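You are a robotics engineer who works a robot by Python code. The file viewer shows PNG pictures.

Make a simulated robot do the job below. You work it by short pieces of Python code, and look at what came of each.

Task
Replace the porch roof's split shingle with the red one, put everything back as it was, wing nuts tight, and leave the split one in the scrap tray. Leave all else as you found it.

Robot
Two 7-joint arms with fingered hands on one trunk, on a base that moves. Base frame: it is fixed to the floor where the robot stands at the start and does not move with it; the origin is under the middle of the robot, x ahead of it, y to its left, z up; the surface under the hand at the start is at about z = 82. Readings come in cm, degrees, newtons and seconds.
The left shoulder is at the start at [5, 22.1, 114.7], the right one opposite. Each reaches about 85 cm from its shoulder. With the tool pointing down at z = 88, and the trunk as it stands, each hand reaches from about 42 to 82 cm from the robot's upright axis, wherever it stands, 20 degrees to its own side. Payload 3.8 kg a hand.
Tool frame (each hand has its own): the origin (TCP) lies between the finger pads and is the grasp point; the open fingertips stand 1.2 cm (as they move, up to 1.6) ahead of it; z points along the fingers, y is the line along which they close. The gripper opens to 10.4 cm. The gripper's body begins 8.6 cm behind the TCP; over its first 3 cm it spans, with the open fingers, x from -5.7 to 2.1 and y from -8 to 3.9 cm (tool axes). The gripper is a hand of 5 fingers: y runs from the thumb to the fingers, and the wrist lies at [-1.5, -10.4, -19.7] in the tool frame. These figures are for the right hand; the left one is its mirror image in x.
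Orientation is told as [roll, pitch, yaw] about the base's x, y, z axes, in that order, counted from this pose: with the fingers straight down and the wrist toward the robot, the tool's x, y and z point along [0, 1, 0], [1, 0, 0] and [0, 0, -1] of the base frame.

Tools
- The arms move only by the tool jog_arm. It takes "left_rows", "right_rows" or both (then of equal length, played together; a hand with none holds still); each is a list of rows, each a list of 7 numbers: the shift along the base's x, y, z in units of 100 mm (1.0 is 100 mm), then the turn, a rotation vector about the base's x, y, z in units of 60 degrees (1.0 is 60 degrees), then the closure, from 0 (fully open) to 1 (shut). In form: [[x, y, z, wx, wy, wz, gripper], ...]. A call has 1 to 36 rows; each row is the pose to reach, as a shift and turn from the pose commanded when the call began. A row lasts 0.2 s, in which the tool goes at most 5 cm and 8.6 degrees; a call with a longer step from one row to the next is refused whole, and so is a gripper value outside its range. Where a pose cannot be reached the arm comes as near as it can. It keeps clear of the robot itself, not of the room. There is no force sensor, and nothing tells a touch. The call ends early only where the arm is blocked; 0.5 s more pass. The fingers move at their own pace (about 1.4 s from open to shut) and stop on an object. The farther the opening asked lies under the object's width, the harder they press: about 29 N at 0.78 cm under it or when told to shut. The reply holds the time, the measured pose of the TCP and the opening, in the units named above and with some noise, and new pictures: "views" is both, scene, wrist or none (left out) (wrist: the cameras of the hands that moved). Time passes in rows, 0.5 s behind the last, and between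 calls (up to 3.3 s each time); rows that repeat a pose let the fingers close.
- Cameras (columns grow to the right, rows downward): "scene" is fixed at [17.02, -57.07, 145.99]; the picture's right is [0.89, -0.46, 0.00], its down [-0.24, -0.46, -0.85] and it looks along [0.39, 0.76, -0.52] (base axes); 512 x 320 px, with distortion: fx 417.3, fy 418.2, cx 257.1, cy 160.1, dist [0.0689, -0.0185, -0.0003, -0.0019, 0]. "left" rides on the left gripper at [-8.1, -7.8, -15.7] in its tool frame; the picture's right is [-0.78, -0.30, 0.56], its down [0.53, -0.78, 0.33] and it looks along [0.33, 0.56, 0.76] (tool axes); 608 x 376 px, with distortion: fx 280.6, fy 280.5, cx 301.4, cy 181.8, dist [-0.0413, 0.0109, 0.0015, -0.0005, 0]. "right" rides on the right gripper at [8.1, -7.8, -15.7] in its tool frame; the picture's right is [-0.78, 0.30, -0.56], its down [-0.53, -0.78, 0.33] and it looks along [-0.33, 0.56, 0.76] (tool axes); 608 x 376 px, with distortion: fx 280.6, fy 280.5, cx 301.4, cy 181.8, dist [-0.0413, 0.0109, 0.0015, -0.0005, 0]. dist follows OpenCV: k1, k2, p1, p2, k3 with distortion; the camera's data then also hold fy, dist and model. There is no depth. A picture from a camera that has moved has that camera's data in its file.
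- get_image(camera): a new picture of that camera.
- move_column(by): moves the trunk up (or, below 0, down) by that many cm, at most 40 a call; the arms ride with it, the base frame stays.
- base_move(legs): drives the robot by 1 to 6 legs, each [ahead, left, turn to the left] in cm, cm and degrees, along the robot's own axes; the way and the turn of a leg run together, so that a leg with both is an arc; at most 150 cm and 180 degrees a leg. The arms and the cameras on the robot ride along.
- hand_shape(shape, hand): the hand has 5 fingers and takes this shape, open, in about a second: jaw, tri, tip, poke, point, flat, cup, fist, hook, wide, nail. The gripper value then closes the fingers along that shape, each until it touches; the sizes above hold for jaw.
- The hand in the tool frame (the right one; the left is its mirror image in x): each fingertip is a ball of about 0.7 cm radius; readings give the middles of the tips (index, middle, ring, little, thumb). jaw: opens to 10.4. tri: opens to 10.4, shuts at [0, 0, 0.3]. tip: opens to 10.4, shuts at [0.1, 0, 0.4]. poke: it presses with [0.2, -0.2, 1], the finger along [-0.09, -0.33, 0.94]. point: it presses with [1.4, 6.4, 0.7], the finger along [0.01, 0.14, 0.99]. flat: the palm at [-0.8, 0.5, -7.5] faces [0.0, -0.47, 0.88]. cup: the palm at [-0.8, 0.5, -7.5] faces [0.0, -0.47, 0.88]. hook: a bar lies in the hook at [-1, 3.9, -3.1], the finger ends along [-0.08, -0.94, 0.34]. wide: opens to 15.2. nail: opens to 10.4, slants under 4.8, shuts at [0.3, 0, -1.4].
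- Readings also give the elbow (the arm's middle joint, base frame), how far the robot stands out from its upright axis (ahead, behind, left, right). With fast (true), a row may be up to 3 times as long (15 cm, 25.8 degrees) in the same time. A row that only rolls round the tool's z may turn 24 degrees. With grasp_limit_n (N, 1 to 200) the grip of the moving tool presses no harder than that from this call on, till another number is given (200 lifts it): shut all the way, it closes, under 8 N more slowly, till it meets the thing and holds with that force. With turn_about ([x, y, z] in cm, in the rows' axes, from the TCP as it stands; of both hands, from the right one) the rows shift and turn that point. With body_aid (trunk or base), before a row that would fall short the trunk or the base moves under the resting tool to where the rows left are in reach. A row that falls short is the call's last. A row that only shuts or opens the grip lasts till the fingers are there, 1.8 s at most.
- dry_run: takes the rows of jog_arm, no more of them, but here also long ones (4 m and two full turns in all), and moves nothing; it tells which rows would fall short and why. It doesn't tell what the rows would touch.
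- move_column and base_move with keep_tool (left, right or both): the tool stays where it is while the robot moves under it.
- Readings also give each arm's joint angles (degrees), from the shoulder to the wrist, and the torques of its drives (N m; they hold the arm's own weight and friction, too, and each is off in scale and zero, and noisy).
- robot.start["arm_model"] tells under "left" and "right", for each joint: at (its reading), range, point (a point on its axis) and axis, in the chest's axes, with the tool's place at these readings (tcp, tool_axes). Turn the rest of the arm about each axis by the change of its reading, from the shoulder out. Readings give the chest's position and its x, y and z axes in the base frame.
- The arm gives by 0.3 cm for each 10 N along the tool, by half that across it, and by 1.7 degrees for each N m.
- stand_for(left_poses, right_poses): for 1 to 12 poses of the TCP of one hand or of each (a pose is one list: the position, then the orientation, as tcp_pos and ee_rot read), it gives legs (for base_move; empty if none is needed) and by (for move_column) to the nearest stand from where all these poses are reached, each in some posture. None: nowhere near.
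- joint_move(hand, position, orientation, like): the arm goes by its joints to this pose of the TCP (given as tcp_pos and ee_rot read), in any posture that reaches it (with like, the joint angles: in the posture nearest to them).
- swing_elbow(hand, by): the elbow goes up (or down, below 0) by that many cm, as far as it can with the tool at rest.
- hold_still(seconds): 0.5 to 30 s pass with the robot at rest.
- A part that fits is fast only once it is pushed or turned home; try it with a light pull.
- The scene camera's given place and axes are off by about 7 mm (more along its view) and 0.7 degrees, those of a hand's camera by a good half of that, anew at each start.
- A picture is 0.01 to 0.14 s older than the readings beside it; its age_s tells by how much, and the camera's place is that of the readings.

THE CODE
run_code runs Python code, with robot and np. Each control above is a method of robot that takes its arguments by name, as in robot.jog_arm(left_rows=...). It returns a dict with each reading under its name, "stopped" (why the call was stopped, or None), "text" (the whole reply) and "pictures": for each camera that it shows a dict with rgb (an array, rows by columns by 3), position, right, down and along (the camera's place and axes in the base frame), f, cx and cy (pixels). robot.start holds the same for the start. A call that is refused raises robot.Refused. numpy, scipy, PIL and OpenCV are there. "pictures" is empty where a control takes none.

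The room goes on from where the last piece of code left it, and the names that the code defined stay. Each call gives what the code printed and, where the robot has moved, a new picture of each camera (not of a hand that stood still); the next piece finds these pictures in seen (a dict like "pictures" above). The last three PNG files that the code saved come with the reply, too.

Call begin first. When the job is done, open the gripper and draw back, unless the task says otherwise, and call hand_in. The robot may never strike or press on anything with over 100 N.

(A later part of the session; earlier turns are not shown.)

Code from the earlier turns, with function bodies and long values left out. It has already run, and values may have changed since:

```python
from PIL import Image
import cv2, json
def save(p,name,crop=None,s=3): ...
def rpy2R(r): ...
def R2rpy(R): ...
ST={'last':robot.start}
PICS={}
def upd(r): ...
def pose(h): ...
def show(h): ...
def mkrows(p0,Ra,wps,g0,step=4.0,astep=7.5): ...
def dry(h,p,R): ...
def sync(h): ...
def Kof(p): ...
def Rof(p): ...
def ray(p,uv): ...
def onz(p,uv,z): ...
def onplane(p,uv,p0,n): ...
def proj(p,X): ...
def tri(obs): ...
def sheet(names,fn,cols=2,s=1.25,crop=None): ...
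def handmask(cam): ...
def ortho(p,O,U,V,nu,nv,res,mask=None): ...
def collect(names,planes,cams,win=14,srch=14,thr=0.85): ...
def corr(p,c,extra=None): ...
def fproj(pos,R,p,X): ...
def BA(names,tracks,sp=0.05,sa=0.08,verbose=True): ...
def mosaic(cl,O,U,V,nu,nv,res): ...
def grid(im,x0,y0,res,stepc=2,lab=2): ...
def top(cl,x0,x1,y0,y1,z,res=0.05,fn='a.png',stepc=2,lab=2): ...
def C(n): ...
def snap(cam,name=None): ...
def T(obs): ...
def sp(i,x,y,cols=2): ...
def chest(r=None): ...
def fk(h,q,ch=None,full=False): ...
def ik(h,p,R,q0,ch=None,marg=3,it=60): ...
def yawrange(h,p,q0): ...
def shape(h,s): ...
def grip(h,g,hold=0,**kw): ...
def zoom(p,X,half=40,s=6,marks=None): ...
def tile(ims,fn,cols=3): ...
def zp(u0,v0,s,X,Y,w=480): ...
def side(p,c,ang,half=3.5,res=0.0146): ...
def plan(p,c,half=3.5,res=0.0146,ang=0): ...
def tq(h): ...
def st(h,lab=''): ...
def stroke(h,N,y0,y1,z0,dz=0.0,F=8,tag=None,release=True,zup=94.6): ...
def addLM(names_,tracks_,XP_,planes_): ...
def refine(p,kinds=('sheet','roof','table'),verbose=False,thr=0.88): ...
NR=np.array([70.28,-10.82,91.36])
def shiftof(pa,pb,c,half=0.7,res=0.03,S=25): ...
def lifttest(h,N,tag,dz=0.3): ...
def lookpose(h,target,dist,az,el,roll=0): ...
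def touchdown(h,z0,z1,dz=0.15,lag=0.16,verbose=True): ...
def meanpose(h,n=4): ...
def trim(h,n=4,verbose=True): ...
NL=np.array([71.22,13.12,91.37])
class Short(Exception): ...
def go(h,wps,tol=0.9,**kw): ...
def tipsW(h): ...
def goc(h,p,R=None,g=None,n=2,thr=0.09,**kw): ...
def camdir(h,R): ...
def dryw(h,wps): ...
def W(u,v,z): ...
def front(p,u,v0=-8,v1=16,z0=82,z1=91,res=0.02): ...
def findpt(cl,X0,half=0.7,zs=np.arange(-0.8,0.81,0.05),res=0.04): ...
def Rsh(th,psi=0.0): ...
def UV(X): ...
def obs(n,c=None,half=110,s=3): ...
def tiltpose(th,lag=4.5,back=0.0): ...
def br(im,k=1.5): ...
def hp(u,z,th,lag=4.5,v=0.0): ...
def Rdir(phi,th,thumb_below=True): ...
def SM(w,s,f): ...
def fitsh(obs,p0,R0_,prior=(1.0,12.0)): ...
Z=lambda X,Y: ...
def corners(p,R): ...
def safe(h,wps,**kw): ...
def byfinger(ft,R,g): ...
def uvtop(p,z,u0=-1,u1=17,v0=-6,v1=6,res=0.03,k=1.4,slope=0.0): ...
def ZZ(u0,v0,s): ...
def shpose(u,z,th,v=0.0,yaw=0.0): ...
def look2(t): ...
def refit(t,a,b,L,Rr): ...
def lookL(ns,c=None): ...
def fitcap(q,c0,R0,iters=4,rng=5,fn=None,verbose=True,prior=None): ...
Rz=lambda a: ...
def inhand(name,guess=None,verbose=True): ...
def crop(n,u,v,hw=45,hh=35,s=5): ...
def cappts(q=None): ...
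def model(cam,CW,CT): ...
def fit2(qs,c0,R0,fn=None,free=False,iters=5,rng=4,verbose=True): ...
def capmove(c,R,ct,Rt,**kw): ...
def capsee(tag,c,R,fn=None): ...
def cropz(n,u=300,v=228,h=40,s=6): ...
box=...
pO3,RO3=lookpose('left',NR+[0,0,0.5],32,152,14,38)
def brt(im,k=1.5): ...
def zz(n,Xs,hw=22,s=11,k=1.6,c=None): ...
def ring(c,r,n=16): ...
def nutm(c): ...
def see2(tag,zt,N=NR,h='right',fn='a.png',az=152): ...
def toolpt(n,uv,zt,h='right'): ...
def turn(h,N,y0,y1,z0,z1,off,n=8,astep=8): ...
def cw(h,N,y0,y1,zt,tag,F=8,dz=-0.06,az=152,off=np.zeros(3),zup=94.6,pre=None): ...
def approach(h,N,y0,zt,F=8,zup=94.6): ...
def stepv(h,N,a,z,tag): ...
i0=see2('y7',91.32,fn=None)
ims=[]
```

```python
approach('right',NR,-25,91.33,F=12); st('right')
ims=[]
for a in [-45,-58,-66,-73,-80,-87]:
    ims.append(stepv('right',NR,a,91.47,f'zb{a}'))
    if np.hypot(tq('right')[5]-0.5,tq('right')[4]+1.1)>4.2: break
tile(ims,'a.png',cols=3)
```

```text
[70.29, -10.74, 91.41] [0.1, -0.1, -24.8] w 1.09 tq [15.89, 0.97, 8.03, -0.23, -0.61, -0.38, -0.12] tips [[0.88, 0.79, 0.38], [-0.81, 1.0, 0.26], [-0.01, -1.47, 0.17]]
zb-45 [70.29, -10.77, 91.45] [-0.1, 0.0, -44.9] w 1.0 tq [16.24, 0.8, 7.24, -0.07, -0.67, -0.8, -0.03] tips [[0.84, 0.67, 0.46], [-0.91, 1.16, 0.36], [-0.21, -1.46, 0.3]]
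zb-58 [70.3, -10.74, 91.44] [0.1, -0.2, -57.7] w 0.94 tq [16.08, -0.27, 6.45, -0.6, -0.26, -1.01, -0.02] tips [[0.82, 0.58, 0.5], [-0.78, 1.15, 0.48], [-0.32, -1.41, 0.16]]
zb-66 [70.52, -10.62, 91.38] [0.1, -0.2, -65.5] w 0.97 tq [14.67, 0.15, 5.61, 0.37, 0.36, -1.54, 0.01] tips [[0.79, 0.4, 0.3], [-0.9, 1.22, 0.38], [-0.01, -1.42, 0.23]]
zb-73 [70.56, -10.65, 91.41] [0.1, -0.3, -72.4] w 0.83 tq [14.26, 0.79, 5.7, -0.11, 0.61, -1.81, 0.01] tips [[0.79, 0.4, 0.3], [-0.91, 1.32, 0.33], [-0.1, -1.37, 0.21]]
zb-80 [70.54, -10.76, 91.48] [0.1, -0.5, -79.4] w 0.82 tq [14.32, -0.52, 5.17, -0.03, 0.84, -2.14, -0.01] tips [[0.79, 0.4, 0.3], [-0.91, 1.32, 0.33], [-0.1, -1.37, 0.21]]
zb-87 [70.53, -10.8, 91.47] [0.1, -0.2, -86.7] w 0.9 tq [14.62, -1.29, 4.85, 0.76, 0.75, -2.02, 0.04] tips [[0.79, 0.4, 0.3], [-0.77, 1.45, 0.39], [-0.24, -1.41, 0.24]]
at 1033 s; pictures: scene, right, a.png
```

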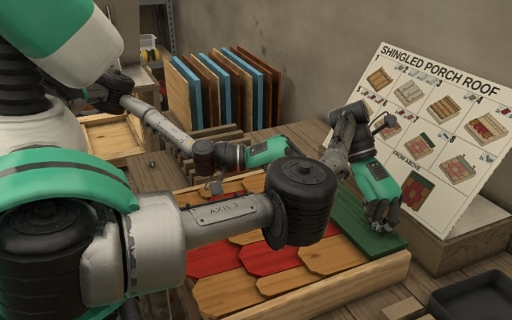

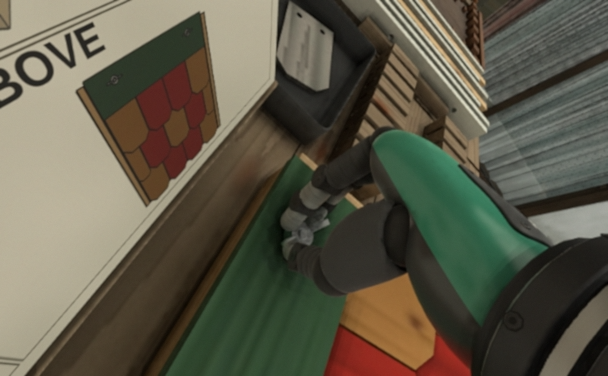

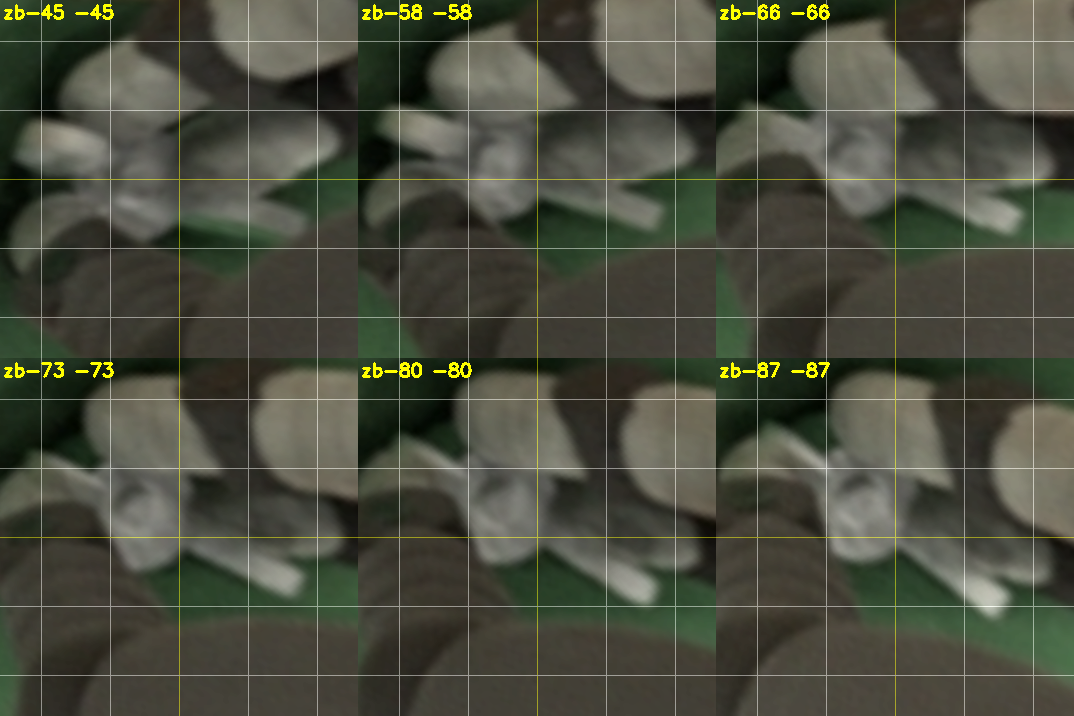

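```python
ims=[]
for a in [-92,-97]:
    ims.append(stepv('right',NR,a,91.47,f'zb{a}'))
go('right',([NR[0],NR[1],91.47],rpy2R([0,0,-88]),None),quiet=True,astep=5); st('right')
grip('right',0.6,hold=1); go('right',([NR[0],NR[1],94.6],None,None),step=1.5,quiet=True)
i0=see2('y8',91.3,fn='b.png')
for n in ['m3','m4_6','m4_10','m4_20','m4_28','m4_40']:
    refine(n,kinds=('sheet',)); im=brt(plan(n,[NL[0],NL[1],92.2],2.6,0.0145)); q=PICS[n]; cv2.putText(im,n,(3,18),0,0.6,(255,255,0),2); ims.append(im)
tile(ims,'a.png',cols=4)
```

```text
zb-92 [70.59, -10.92, 91.55] [0.0, -0.1, -91.4] w 0.91 tq [14.32, -1.11, 4.05, 0.49, 0.62, -2.09, 0.01] tips [[0.79, 0.4, 0.3], [-0.77, 1.45, 0.39], [-0.24, -1.41, 0.24]]
zb-97 [70.59, -10.91, 91.52] [-0.1, -0.1, -96.4] w 1.06 tq [15.22, -1.6, 3.83, 0.46, 0.78, -2.12, 0.0] tips [[0.91, 0.4, 0.22], [-0.77, 1.45, 0.39], [-0.24, -1.41, 0.24]]
 [70.48, -10.87, 91.36] [0.2, 0.0, -88.0] w 1.07 tq [15.75, -0.38, 4.79, 0.47, 0.26, -1.84, -0.13] tips [[0.89, 0.57, 0.31], [-0.76, 1.25, 0.31], [0.02, -1.29, 0.21]]
at 1038 s; pictures: scene, right, b.png, a.png
```

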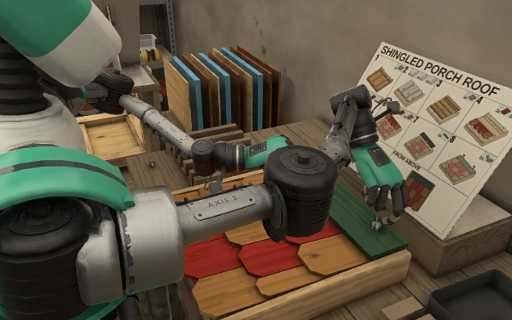

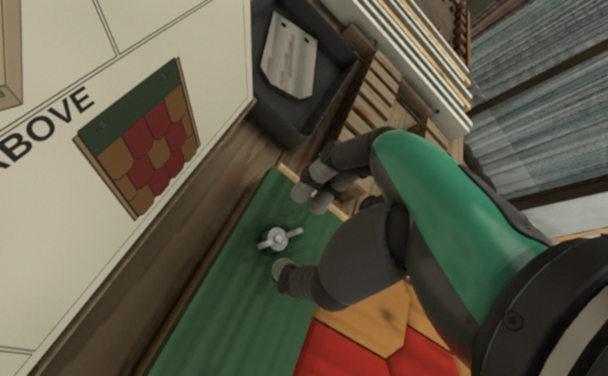

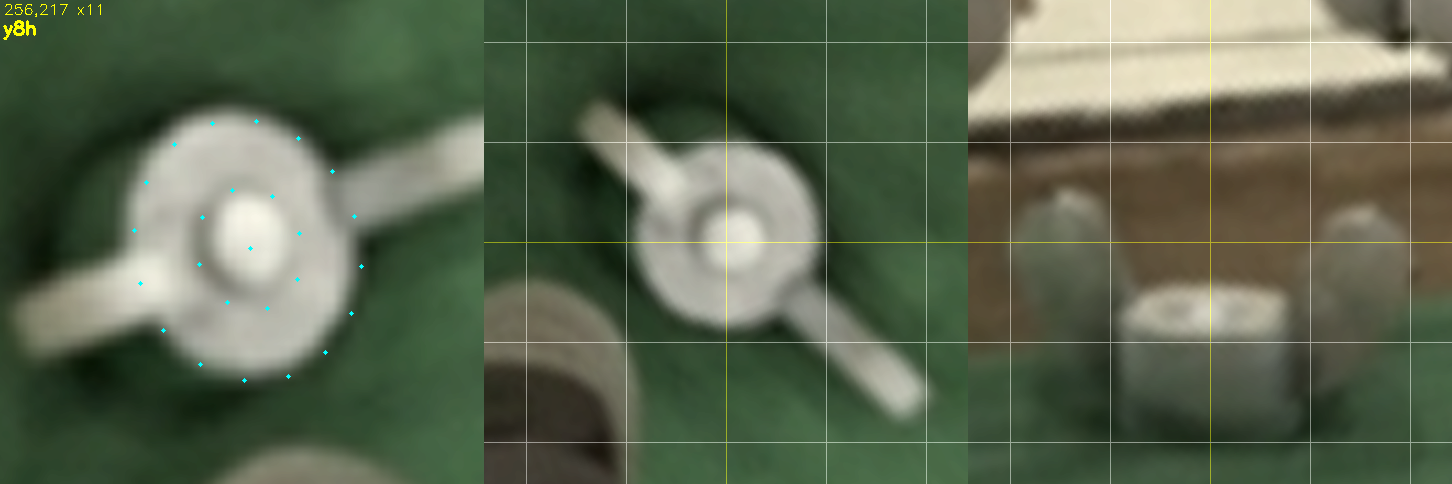

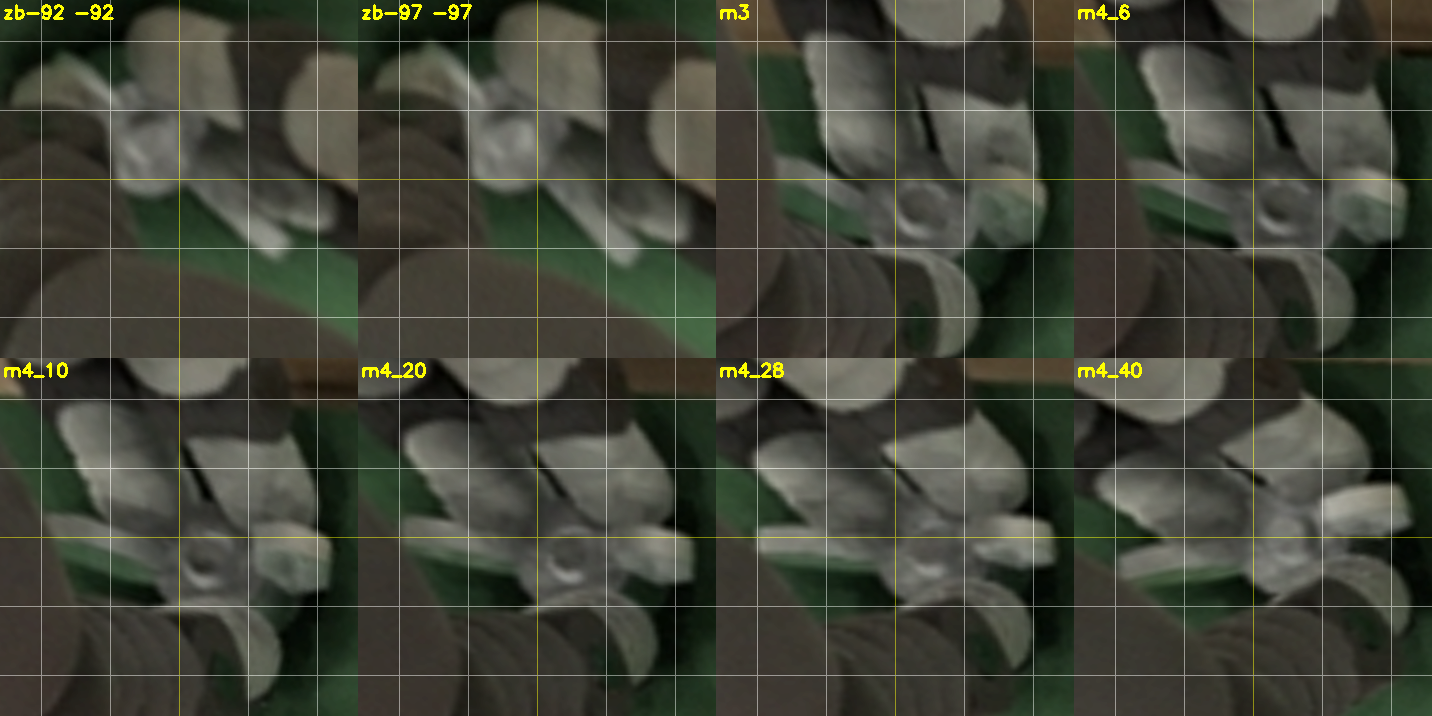

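```python
safe('left',[(pO3+[-3,8,7],RO3,None),([54,32,106],rpy2R([0,0,0]),None)],quiet=True)
safe('right',[([NR[0]-2,NR[1],98],rpy2R([0,0,-45]),None),([62,-16,103],rpy2R([0,0,0]),None)],quiet=True)
snap('right','y9')
shape('right','fist')
shape('left','tri'); grip('left',0.6,hold=2,grasp_limit_n=200)
safe('left',[([46,46,103],rpy2R([0,0,10]),None),([39.5,47.6,95],rpy2R([0,0,10]),None)],quiet=True); snap('left','x20'); show('left')
safe('left',[([38.75,46.87,88],rpy2R([0,0,5]),None)],quiet=True,step=2.5); goc('left',np.array([38.75,46.87,88]),rpy2R([0,0,5])); snap('left','x21'); show('left')
N0=np.array([38.75,46.87,83.2])
tile([plan('x20',N0),plan('x21',N0),plan('v6',N0)],'a.png')
for yw in(0,-10,-15): print(yw,dry('left',np.array([38.75,46.87,83.3]),rpy2R([0,0,yw]))[:200])
```

```text
left t 1050.5 [39.38, 47.59, 94.92] [0.1, 0.0, 9.9] w 3.96 q [95.5, 132.6, -93.4, 134.9, 77.9, -50.4, 16.0] elb [-3.73, 45.67, 116.78]
left t 1053.2 [38.77, 47.03, 88.0] [-0.2, -0.2, 5.1] w 3.96 q [92.5, 131.5, -105.3, 132.7, 72.0, -37.6, 11.9] elb [-3.49, 45.99, 116.95]
0 every row is in reach
left fingertips at the last pose, as now bent (base frame): [[41.4, 45.9, 82.9], [41.5, 47.7, 82.9], [38.0, 49.3, 88.8], [37.9, 50.4, 89.5], [35.8, 46.8, 83.0]]
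-10 every row is in reach
left fingertips at the last pose, as now bent (base frame): [[41.2, 45.5, 82.9], [41.6, 47.2, 82.9], [38.4, 49.4, 88.8], [38.5, 50.5, 89.5], [35.8, 47.3, 83.0]]
-15 every row is in reach
left fingertips at the last pose, as now bent (base frame): [[41.1, 45.3, 82.9], [41.6, 47.0, 82.9], [38.7, 49.4, 88.8], [38.9, 50.5, 89.5], [35.9, 47.6, 83.0]]
at 1053 s; pictures: scene, right, left, a.png
```

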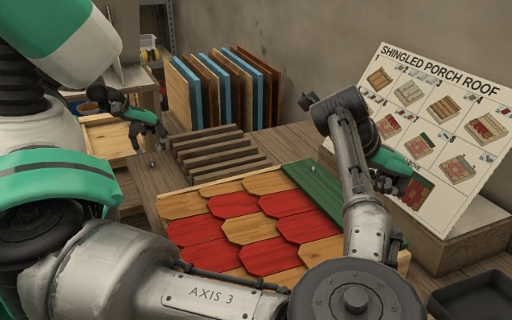

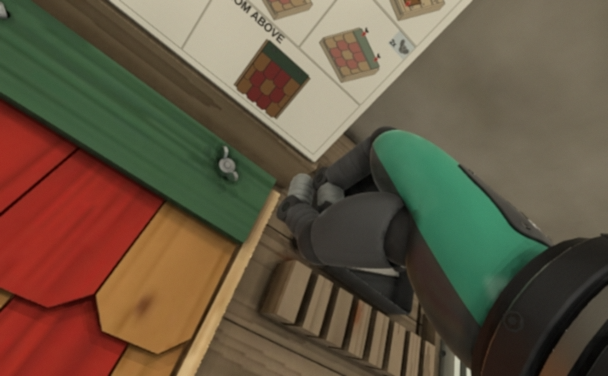

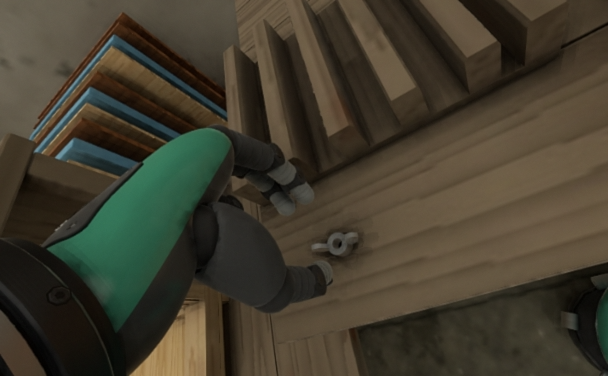

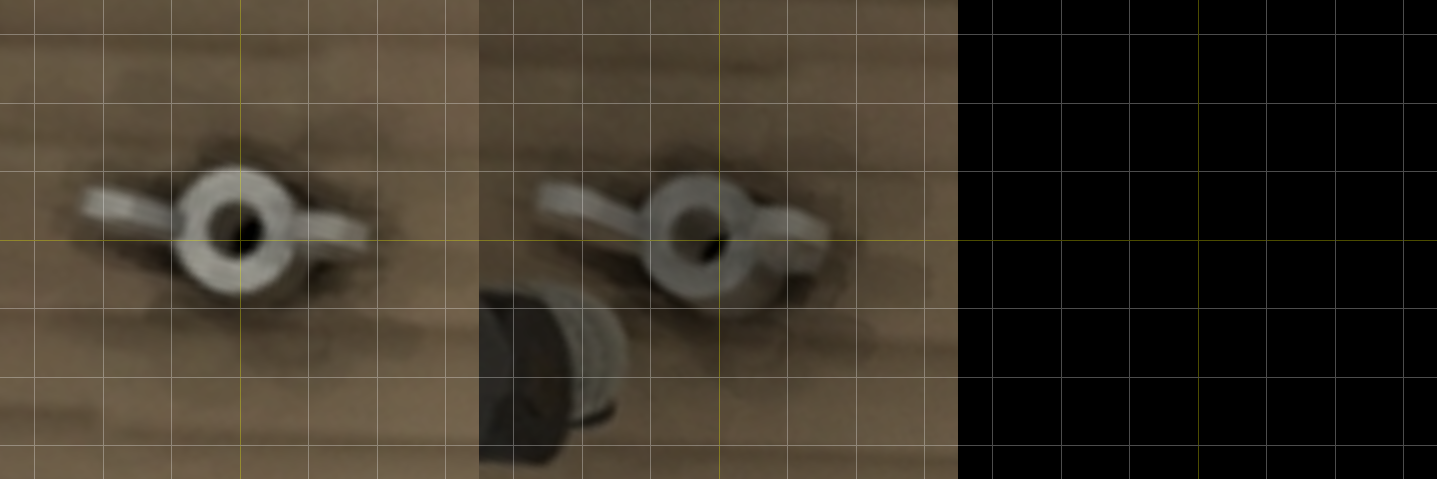

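```python
Rn=rpy2R([0,0,-7]); Pn=np.array([38.83,47.0,84.3])
safe('left',[(Pn,Rn,None)],quiet=True,step=1.2); goc('left',Pn,Rn); st('left'); snap('left','x22')
z=touchdown('left',83.6,83.15,dz=0.1); print(z); snap('left','x23'); st('left')
tile([cropz('x22',u=304),cropz('x23',u=304),plan('x23',[38.83,47.0,83.2]),cropz('u1a',u=304),cropz('u1b',u=304),cropz('u8c',u=304)],'a.png')
```

```text
[38.98, 47.1, 84.41] [0.5, 0.1, -7.1] w 3.96 tq [-0.53, 1.23, 6.42, 2.09, -0.09, 0.6, -0.05] tips [[-0.91, 2.68, 0.45], [0.86, 2.8, 0.41], [-0.06, -2.92, 0.28]]
83.6 0.0 [ 0.01  1.8   5.89  1.88 -0.06  0.8  -0.14]
83.5 -0.1 [-0.57  1.45  6.19  1.57 -0.01  0.72 -0.03]
83.4 0.12 [-0.27  2.13  5.88  1.52  0.11  0.76 -0.07]
83.3 0.11 [-0.48  1.54  6.49  1.46  0.01  0.7  -0.06]
83.2 0.21 [-0.19  1.51  6.2   1.47 -0.07  0.73  0.01]
83.20000000000002
 [38.81, 47.13, 83.41] [0.4, 0.1, -7.1] w 3.96 tq [-0.19, 1.51, 6.2, 1.47, -0.07, 0.73, 0.01] tips [[-0.91, 2.68, 0.45], [0.86, 2.8, 0.41], [-0.06, -2.92, 0.28]]
at 1058 s; pictures: scene, left, a.png
```

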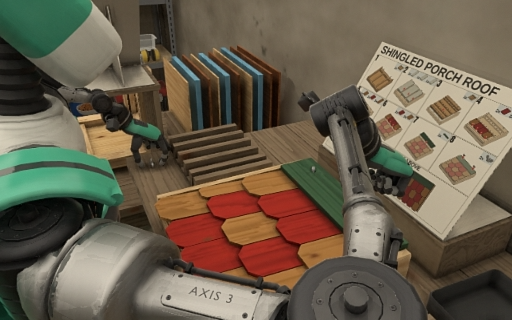

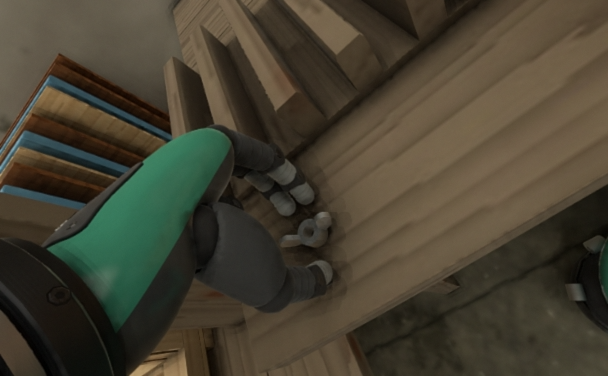

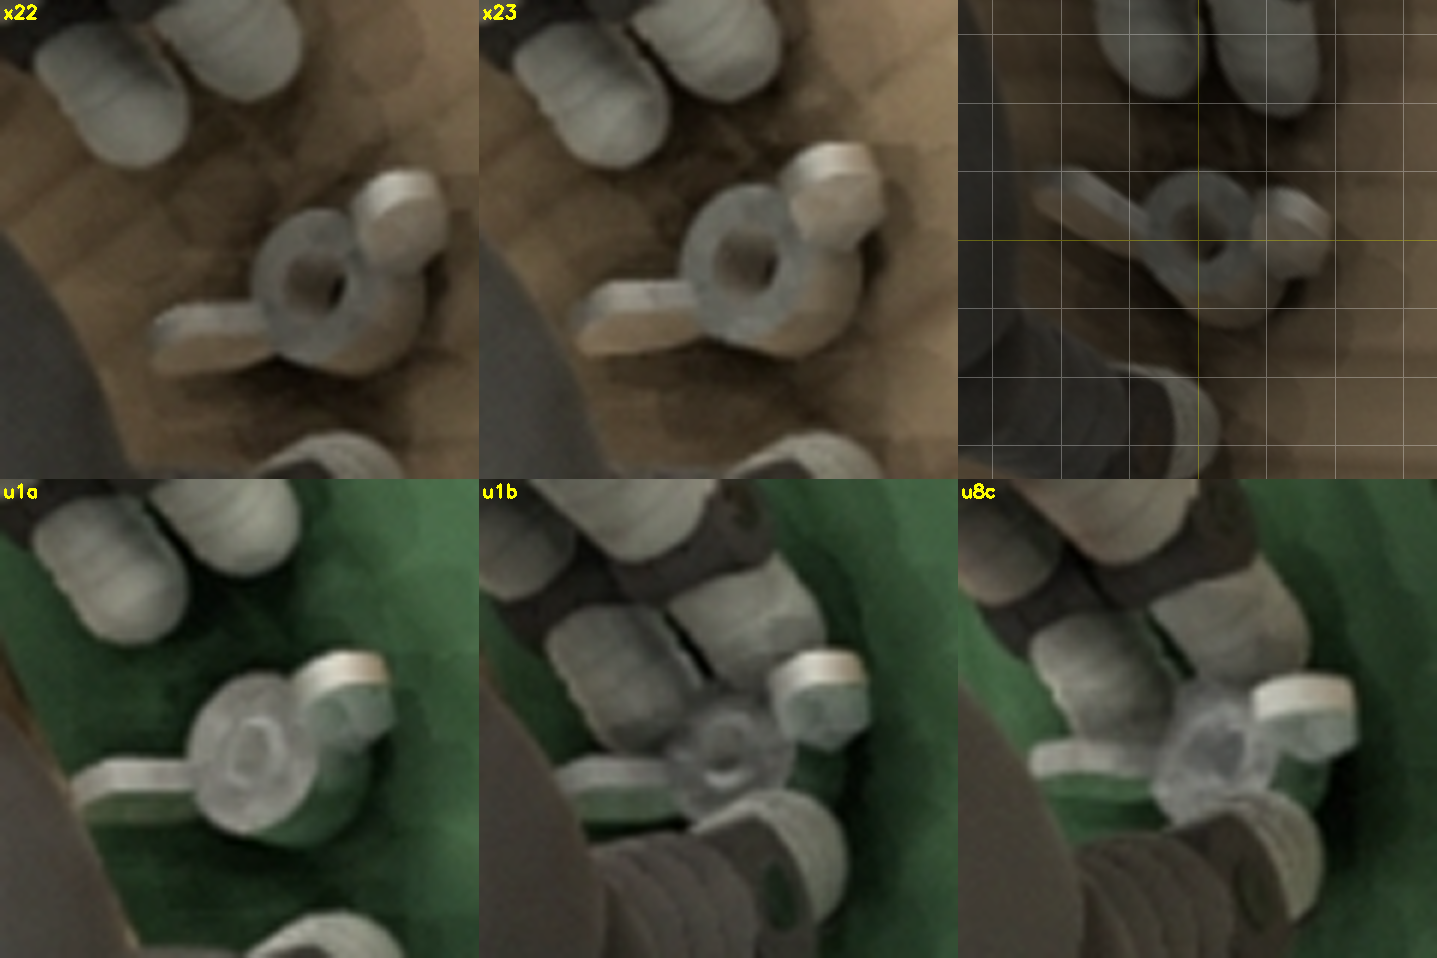

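```python
go('left',([38.92,47.0,83.1],None,None),quiet=True); st('left')
grip('left',1.0,hold=2,grasp_limit_n=8); st('left'); snap('left','x24')
go('left',([38.92,47.0,86],None,None),quiet=True,step=0.8); st('left'); snap('left','x25')
tile([cropz('x24',u=304),cropz('x25',u=304),cropz('u1b',u=304)],'a.png')
```

```text
[38.96, 47.07, 83.23] [0.4, 0.1, -7.1] w 4.03 tq [-0.24, 2.2, 5.51, 1.72, 0.04, 0.58, -0.11] tips [[-0.91, 2.68, 0.45], [0.86, 2.8, 0.41], [-0.06, -2.92, 0.28]]
 [38.99, 47.06, 83.27] [0.4, 0.1, -7.1] w 1.37 tq [-0.62, 2.05, 5.51, 1.76, -0.07, 0.29, -0.1] tips [[-0.84, 1.3, 0.52], [0.93, 1.22, 0.4], [0.02, -1.7, 0.22]]
 [38.98, 46.98, 86.04] [0.4, 0.2, -7.1] w 0.55 tq [-0.17, 1.4, 6.03, 1.47, 0.06, 0.74, -0.13] tips [[-0.89, 1.05, 0.44], [0.88, 0.8, 0.34], [0.12, -1.57, 0.32]]
at 1062 s; pictures: scene, left, a.png
```

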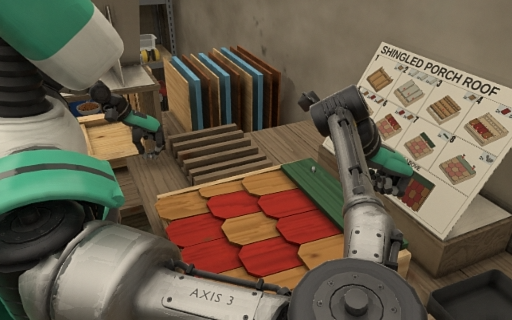

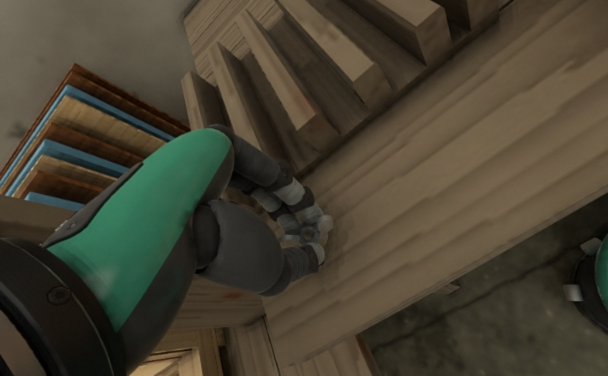

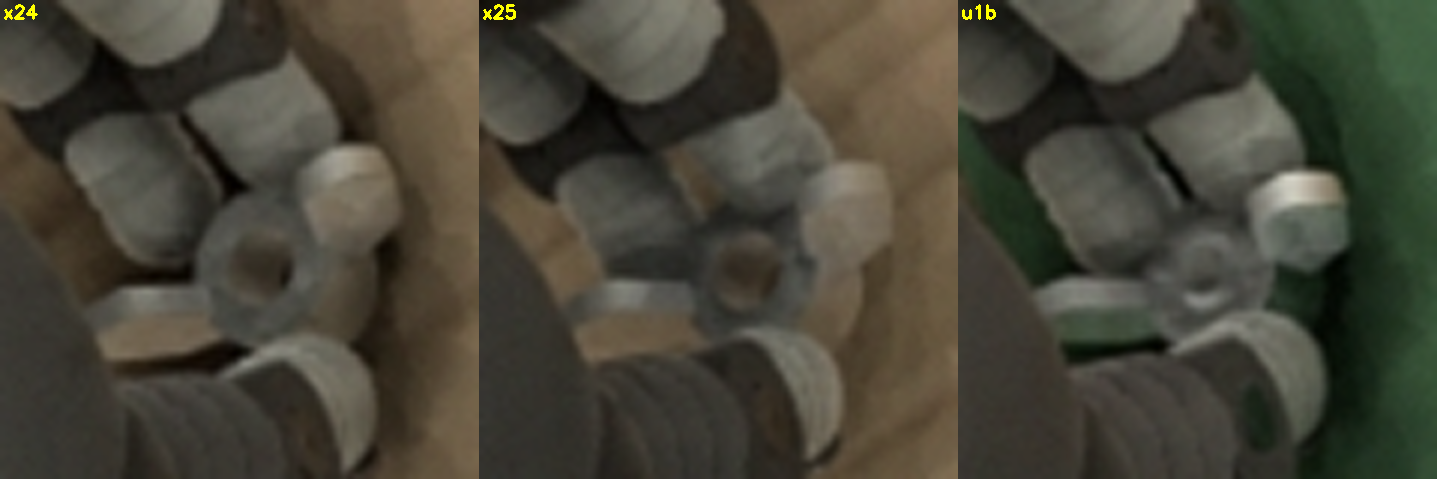

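```python
go('left',([38.92,47.0,83.7],None,None),quiet=True,step=0.8); st('left')
go('left',([38.92,47.0,83.3],None,None),quiet=True,step=0.2); st('left'); snap('left','x26')
grip('left',0.7,hold=2); snap('left','x27')
go('left',([38.92,47.0,83.15],None,None),quiet=True); st('left')
grip('left',1.0,hold=8,grasp_limit_n=8); st('left'); snap('left','x28')
tile([cropz(n,u=304) for n in['x26','x27','x28']],'a.png')
```

```text
[38.94, 47.09, 83.71] [0.4, 0.1, -7.1] w 0.56 tq [-0.43, 2.71, 6.14, 1.7, 0.07, 0.75, -0.08] tips [[-0.89, 1.05, 0.44], [0.88, 0.63, 0.3], [0.01, -1.45, 0.28]]
 [38.98, 47.14, 83.43] [0.4, 0.1, -7.1] w 0.56 tq [-0.85, 1.3, 5.84, 1.8, -0.02, 0.76, -0.06] tips [[-0.89, 1.05, 0.44], [0.88, 0.63, 0.3], [0.01, -1.45, 0.28]]
 [39.11, 47.1, 83.35] [0.4, 0.1, -7.1] w 3.07 tq [-0.38, 1.27, 5.93, 1.03, -0.09, 0.72, -0.02] tips [[-0.89, 2.3, 0.38], [0.81, 2.34, 0.4], [0.01, -2.41, 0.28]]
 [39.09, 47.06, 83.39] [0.4, 0.1, -7.1] w 0.7 tq [-0.29, 1.61, 5.62, 1.14, -0.08, 0.55, -0.15] tips [[-0.86, 1.1, 0.46], [0.91, 0.65, 0.3], [0.05, -1.3, 0.31]]
at 1068 s; pictures: scene, left, a.png
```

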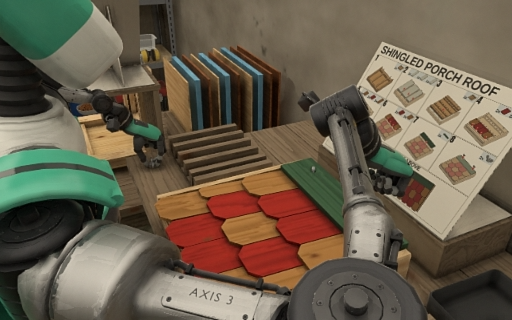

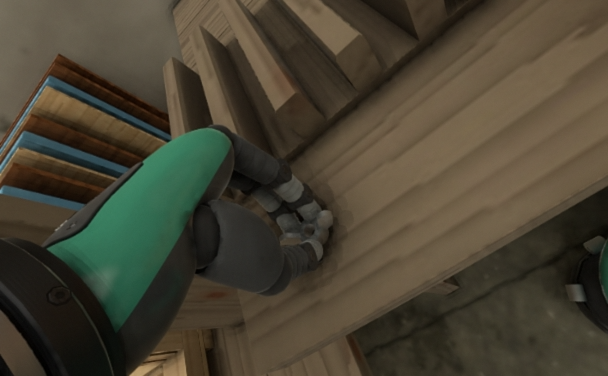

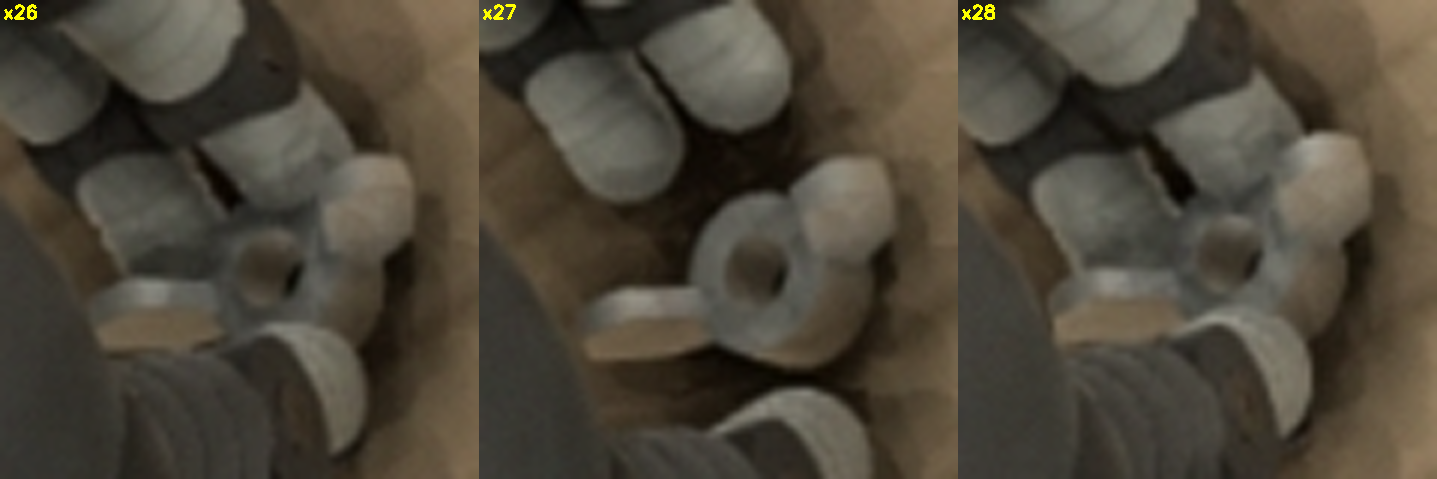

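```python
grip('left',0.7,hold=2)
go('left',[([38.92,47.0,83.6],None,None),([38.88,46.68,83.6],None,None),([38.88,46.68,83.18],None,None)],quiet=True); st('left'); snap('left','x29')
grip('left',1.0,hold=6,grasp_limit_n=8); st('left'); snap('left','x30')
tile([cropz(n,u=304) for n in['x29','x30','u1b']],'a.png')
```

```text
[38.88, 46.78, 83.33] [0.4, 0.1, -7.1] w 3.29 tq [-0.2, 2.36, 6.16, 1.99, 0.11, 0.67, -0.11] tips [[-0.77, 2.25, 0.33], [0.87, 2.31, 0.44], [0.03, -2.36, 0.33]]
 [38.87, 46.8, 83.35] [0.4, 0.1, -7.1] w 1.07 tq [0.1, 1.73, 6.39, 1.72, -0.05, 0.62, -0.04] tips [[-0.93, 1.13, 0.37], [0.84, 1.17, 0.32], [0.01, -1.37, 0.33]]
at 1074 s; pictures: scene, left, a.png
```

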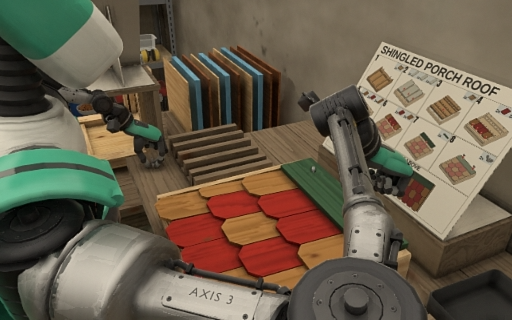

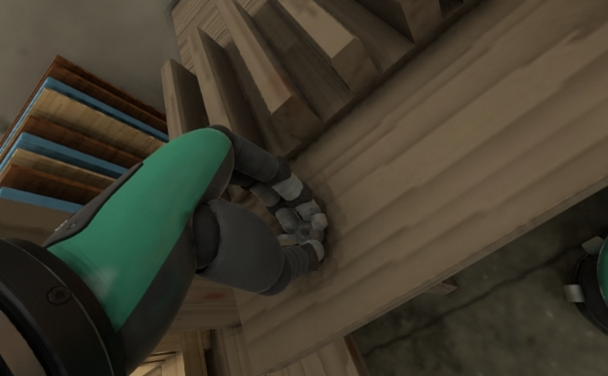

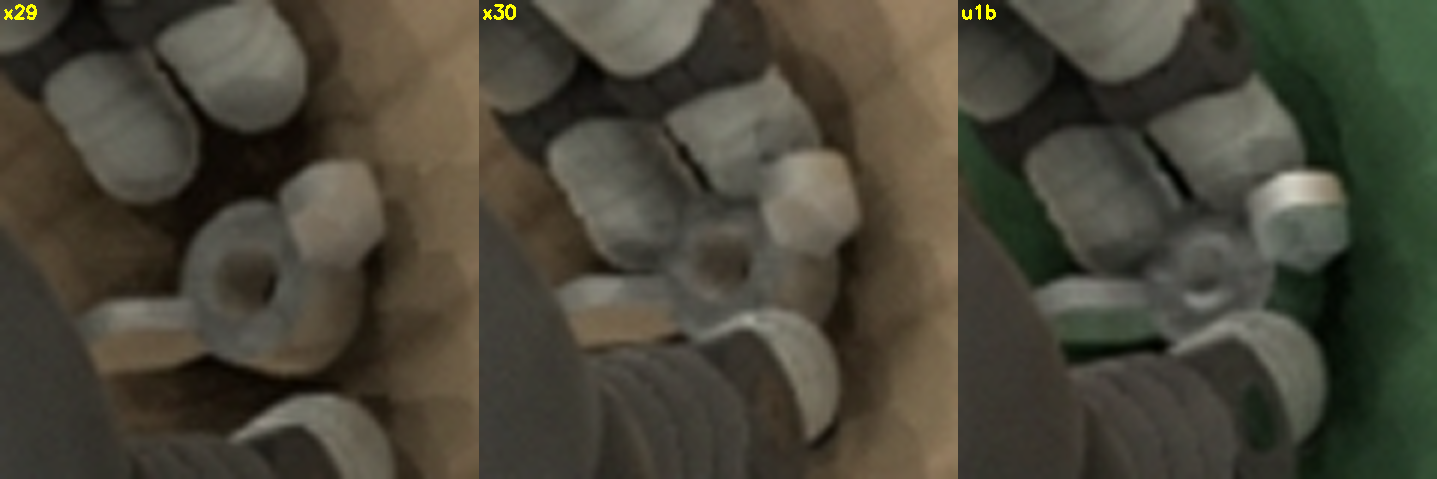

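```python
go('left',([38.88,46.68,86],None,None),quiet=True,step=0.8); st('left'); snap('left','x31')
safe('left',[([39.5,46.7,93],None,None),([48,42,101],rpy2R([0,0,5]),None),([63,23,101],rpy2R([0,0,20]),None)],quiet=True,step=3)
pO4,RO4=lookpose('right',NL+[0,0,0.5],32,-154,14,-38); B=pO4+(box*[-1,1,1])@RO4.T; print(pO4.round(1),R2rpy(RO4),B[:,2].min())
safe('left',[([NL[0],NL[1],97],rpy2R([0,0,60]),None),([NL[0],NL[1],94.6],rpy2R([0,0,90]),None)],quiet=True,step=3); show('left')
safe('right',[(pO4+[-3,-8,7],RO4,None),(pO4,RO4,None)],quiet=True); show('right')
Ra=rpy2R([0,0,90])
safe('left',[([NL[0],NL[1],93.1],Ra,None)],quiet=True,step=1); st('left')
see2('x32',92.95,N=NL,h='left',az=-154);
```

```text
[38.88, 46.9, 85.95] [0.4, 0.1, -7.1] w 1.23 tq [-0.68, 2.6, 6.03, 1.91, 0.13, 0.71, -0.11] tips [[-0.86, 1.18, 0.46], [0.86, 1.2, 0.27], [0.01, -1.37, 0.33]]
[62.5 -0.5 97.5] [ -9.89820853 -53.42380151  33.87690075] 93.73055435156047
left t 1081.7 [71.33, 13.21, 94.68] [0.2, -0.2, 90.3] w 0.0 q [90.7, 4.9, -80.9, 45.7, 49.5, -114.7, 123.3] elb [42.85, 21.46, 114.0]
right t 1084.6 [62.45, -0.5, 97.5] [-10.3, -53.5, 34.0] w 0.01 q [71.3, 48.0, -92.6, 122.6, -34.4, -51.8, 95.6] elb [33.21, -41.59, 107.19]
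 [71.28, 13.09, 93.24] [0.2, -0.2, 90.2] w 0.0 tq [18.01, -0.37, 3.8, 1.58, -0.67, -0.33, -0.08] tips [[-0.78, 0.06, 0.39], [0.78, 0.29, 0.36], [0.06, -0.55, 0.28]]
at 1086 s; pictures: scene, right, left, a.png
```

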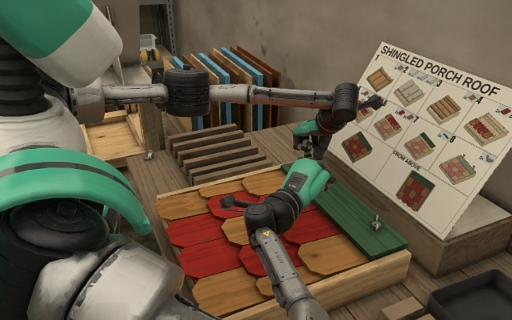

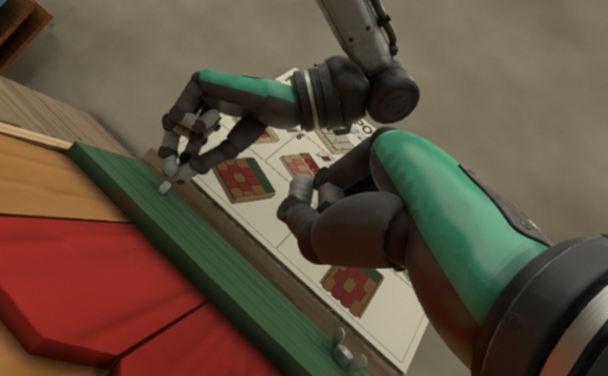

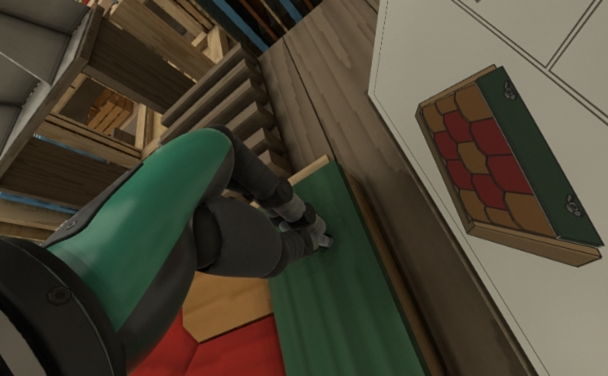

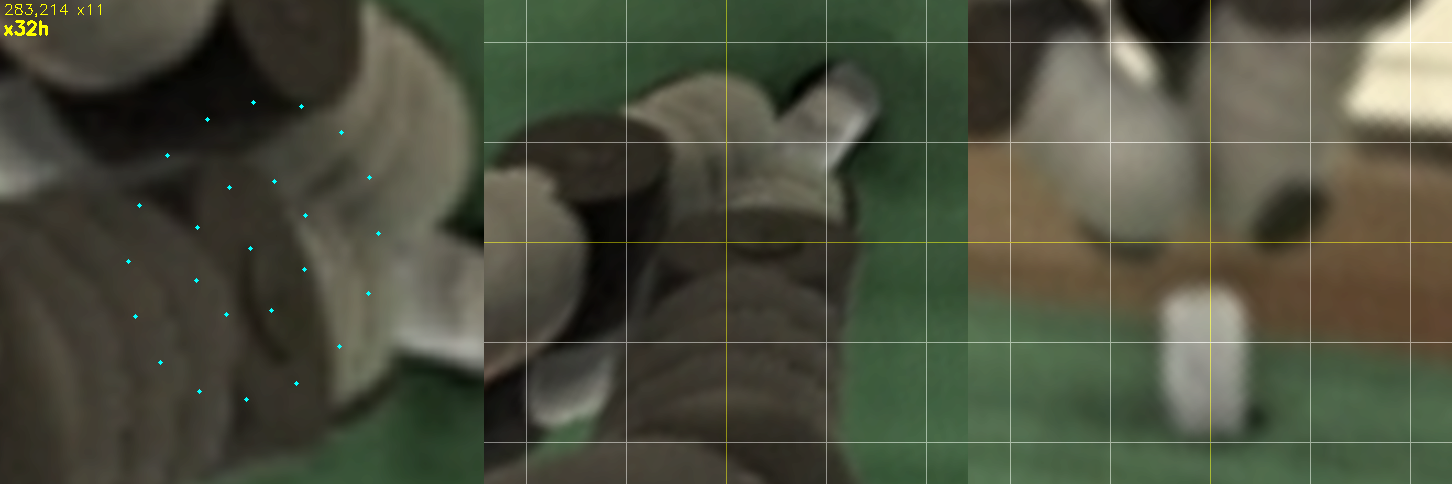

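```python
snap('scene','sc11')
def crp(n,u,v,h=30,s=8):
    im=PICS[n]['rgb'][v-h:v+h,u-h:u+h]; im=cv2.resize(brt(im,1.4),None,fx=s,fy=s,interpolation=cv2.INTER_CUBIC); cv2.putText(im,n,(3,18),0,0.6,(255,255,0),2); return cv2.resize(im,(479,479))
tile([cropz('x31',u=304),crp('sc10',150,160),crp('sc11',150,160)],'a.png')
print(onz(C('sc11'),(149,157),82.7),onz(C('sc10'),(152,164),82.7))
```

```text
[39.31108549 51.45569256 82.7       ] [38.99205253 47.14063018 82.7       ]
at 1088 s; pictures: a.png
```

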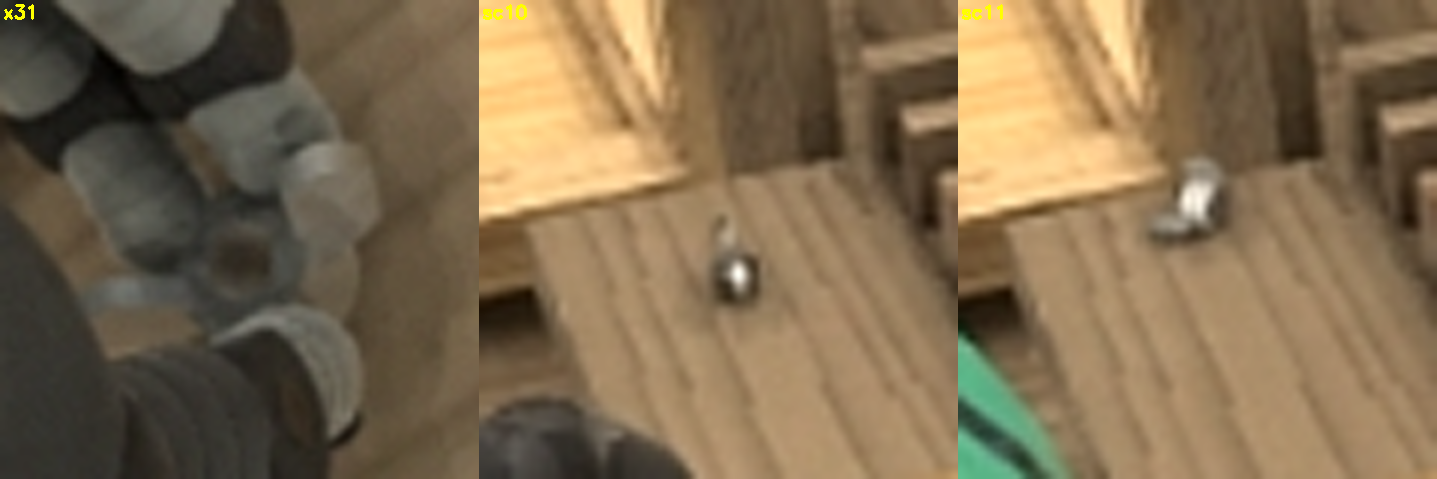

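```python
safe('right',[(pO4+[-3,-8,7],RO4,None),([56,-22,106],rpy2R([0,0,0]),None)],quiet=True)
safe('left',[([NL[0],NL[1],97],rpy2R([0,0,60]),None),([63,23,101],rpy2R([0,0,20]),0.6),([48,44,101],rpy2R([0,0,5]),None),([40.5,52.5,92],rpy2R([0,0,5]),None)],quiet=True,grasp_limit_n=200)
snap('left','x33'); show('left')
safe('left',[([40.5,52.5,90],rpy2R([0,0,-25]),None)],quiet=True); snap('left','x34'); show('left')
safe('left',[([40.5,52.5,90],rpy2R([0,0,45]),None)],quiet=True); snap('left','x35'); show('left')
N0=np.array([39.3,51.5,82.8])
tile([brt(plan(n,N0)) for n in['x33','x34','x35']]+[cv2.resize(brt(zoom(n,N0,30,8)),(479,479)) for n in['x33','x34','x35']],'a.png')
```

```text
left t 1097.6 [40.7, 52.13, 92.3] [1.6, 0.3, 4.2] w 4.01 q [91.3, 128.0, -95.2, 123.1, 86.4, -43.1, -0.4] elb [-1.8, 46.99, 118.06]
   err [ 0.2  -0.37  0.3 ] [ 1.6  0.4 -0.8]
left t 1097.6 [40.7, 52.13, 92.3] [1.6, 0.3, 4.2] w 4.01 q [91.3, 128.0, -95.2, 123.1, 86.4, -43.1, -0.4] elb [-1.8, 46.99, 118.06]
left t 1099.1 [40.39, 52.37, 90.66] [3.4, 0.0, -23.6] w 4.01 q [97.7, 123.9, -100.8, 112.4, 109.1, -50.1, -45.8] elb [-0.27, 47.83, 115.58]
   err [-0.11 -0.13  0.66] [ 3.1 -1.4  1.4]
[]
Traceback (most recent call last):
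  File "code162", line 5, in <module>
    safe('left',[([40.5,52.5,90],rpy2R([0,0,-25]),None)],quiet=True); snap('left','x34'); show('left')
    ~~~~^^^^^^^^^^^^^^^^^^^^^^^^^^^^^^^^^^^^^^^^^^^^^^^^^^^^^^^^^^^^
  File "code81", line 6, in safe
    return go(h,wps,**kw)
  File "code45", line 9, in go
    print([l for l in r['text'].split('\n') if 'short' in l or 'stop' in l or 'block' in l]); sync(h); raise Short(h)
                                                                                                       ^^^^^^^^^^^^^^
Short: left
at 1099 s; pictures: scene, right, left
```

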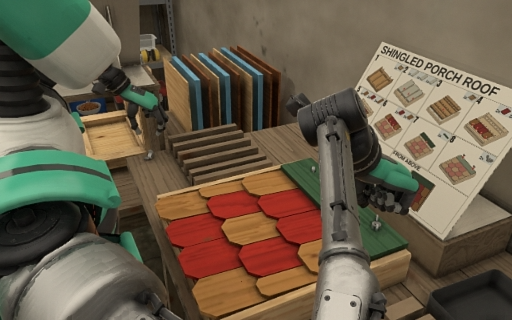

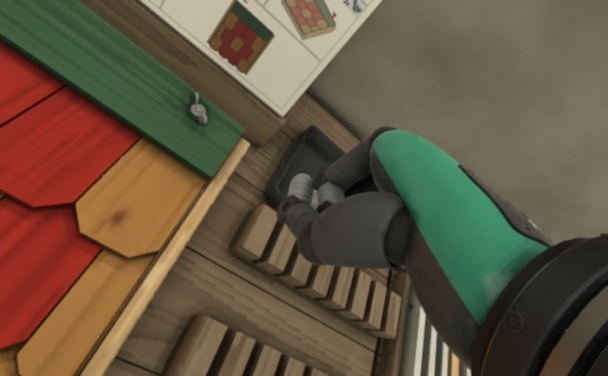

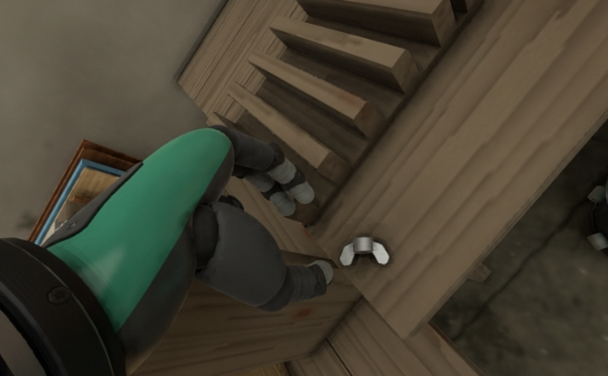

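```python
st('left'); show('left'); snap('left','x34'); snap('scene','sc12')
print(ST['last']['text'][-700:])
im=PICS['sc12']['rgb'][0:200,0:260]; Image.fromarray(cv2.resize(brt(im,1.3),None,fx=5,fy=5,interpolation=cv2.INTER_CUBIC)).save('a.png')
p,R=pose('left'); print('wrist',(p+R@[1.5,-10.4,-19.7]).round(1))
print(robot.start['arm_model']['left'])
```

```text
[40.39, 52.37, 90.66] [3.4, 0.0, -23.6] w 4.01 tq [-1.0, 0.4, 5.34, -2.35, -0.38, 1.09, -0.08] tips [[-0.97, 2.84, 0.41], [0.85, 2.76, 0.44], [0.04, -2.91, 0.33]]
left t 1099.1 [40.39, 52.37, 90.66] [3.4, 0.0, -23.6] w 4.01 q [97.7, 123.9, -100.8, 112.4, 109.1, -50.1, -45.8] elb [-0.27, 47.83, 115.58]
.11, 105.93]
right_ee_rot: [-0.2, -0.3, 0.1]
right_grip_width: 0.01
right_shape: fist
right_fingertips: [[0.5, -0.61, -5.71], [-0.91, -0.7, -5.74], [-2.55, -0.86, -6.34], [-3.76, -0.93, -6.72], [1.85, 1.77, -1.85]]
right_joint angles: [103.7, 70.9, -80.0, 127.0, 70.6, -80.9, 56.5]
right_joint torques: [9.73, -1.13, 7.65, -1.06, -0.48, 0.26, -0.02]
right_elbow: [25.66, -48.88, 118.25]
left joints allow a turn about the tool's z of: [150.0, -180.0]
trunk travel left (down, up): [-24.2, 21.5]
robot x, y, heading: [8.76, -0.0, -0.2]
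stands out: [50.9, 38.7, 62.3, 55.9]
chest position: [9.54, -0.25, 117.01]
chest axes: [[0.9928, -0.0012, -0.1197], [0.0015, 1.0, 0.0025], [0.1197, -0.0026, 0.9928]]
wrist [ 31.   56.8 110.4]
{'at': [43.62, 51.01, 7.44, 124.93, 58.59, -114.94, 24.66], 'range': [[-66.0, 170.0], [-23.0, 147.0], [-147.0, 147.0], [2.0, 144.0], [-164.0, 164.0], [-115.0, 115.0], [-172.0, 172.0]], 'point': [[3.97, 15.2, 0.02], [3.97, 22.1, 0.02], [7.77, 28.91, -3.96], [18.56, 45.04, -11.03], [23.68, 43.1, -1.6], [29.99, 34.66, 18.05], [33.89, 34.66, 14.17]], 'axis': [[0.0, -1.0, -0.0001], [0.7237, 0.0, 0.6901], [-0.4341, -0.7773, 0.4553], [0.6256, -0.6238, -0.4685], [-0.2829, 0.3783, -0.8814], [-0.2945, -0.9088, -0.2956], [-0.7085, 0.0, 0.7058]], 'slides': [False, False, False, False, False, False, False], 'tcp': [43.12, 33.16, 0.0], 'tool_axes': [[0.0001, 1.0, 0.0], [0.99, -0.0001, 0.1411], [0.1411, 0.0, -0.99]]}
at 1099 s; pictures: a.png
```

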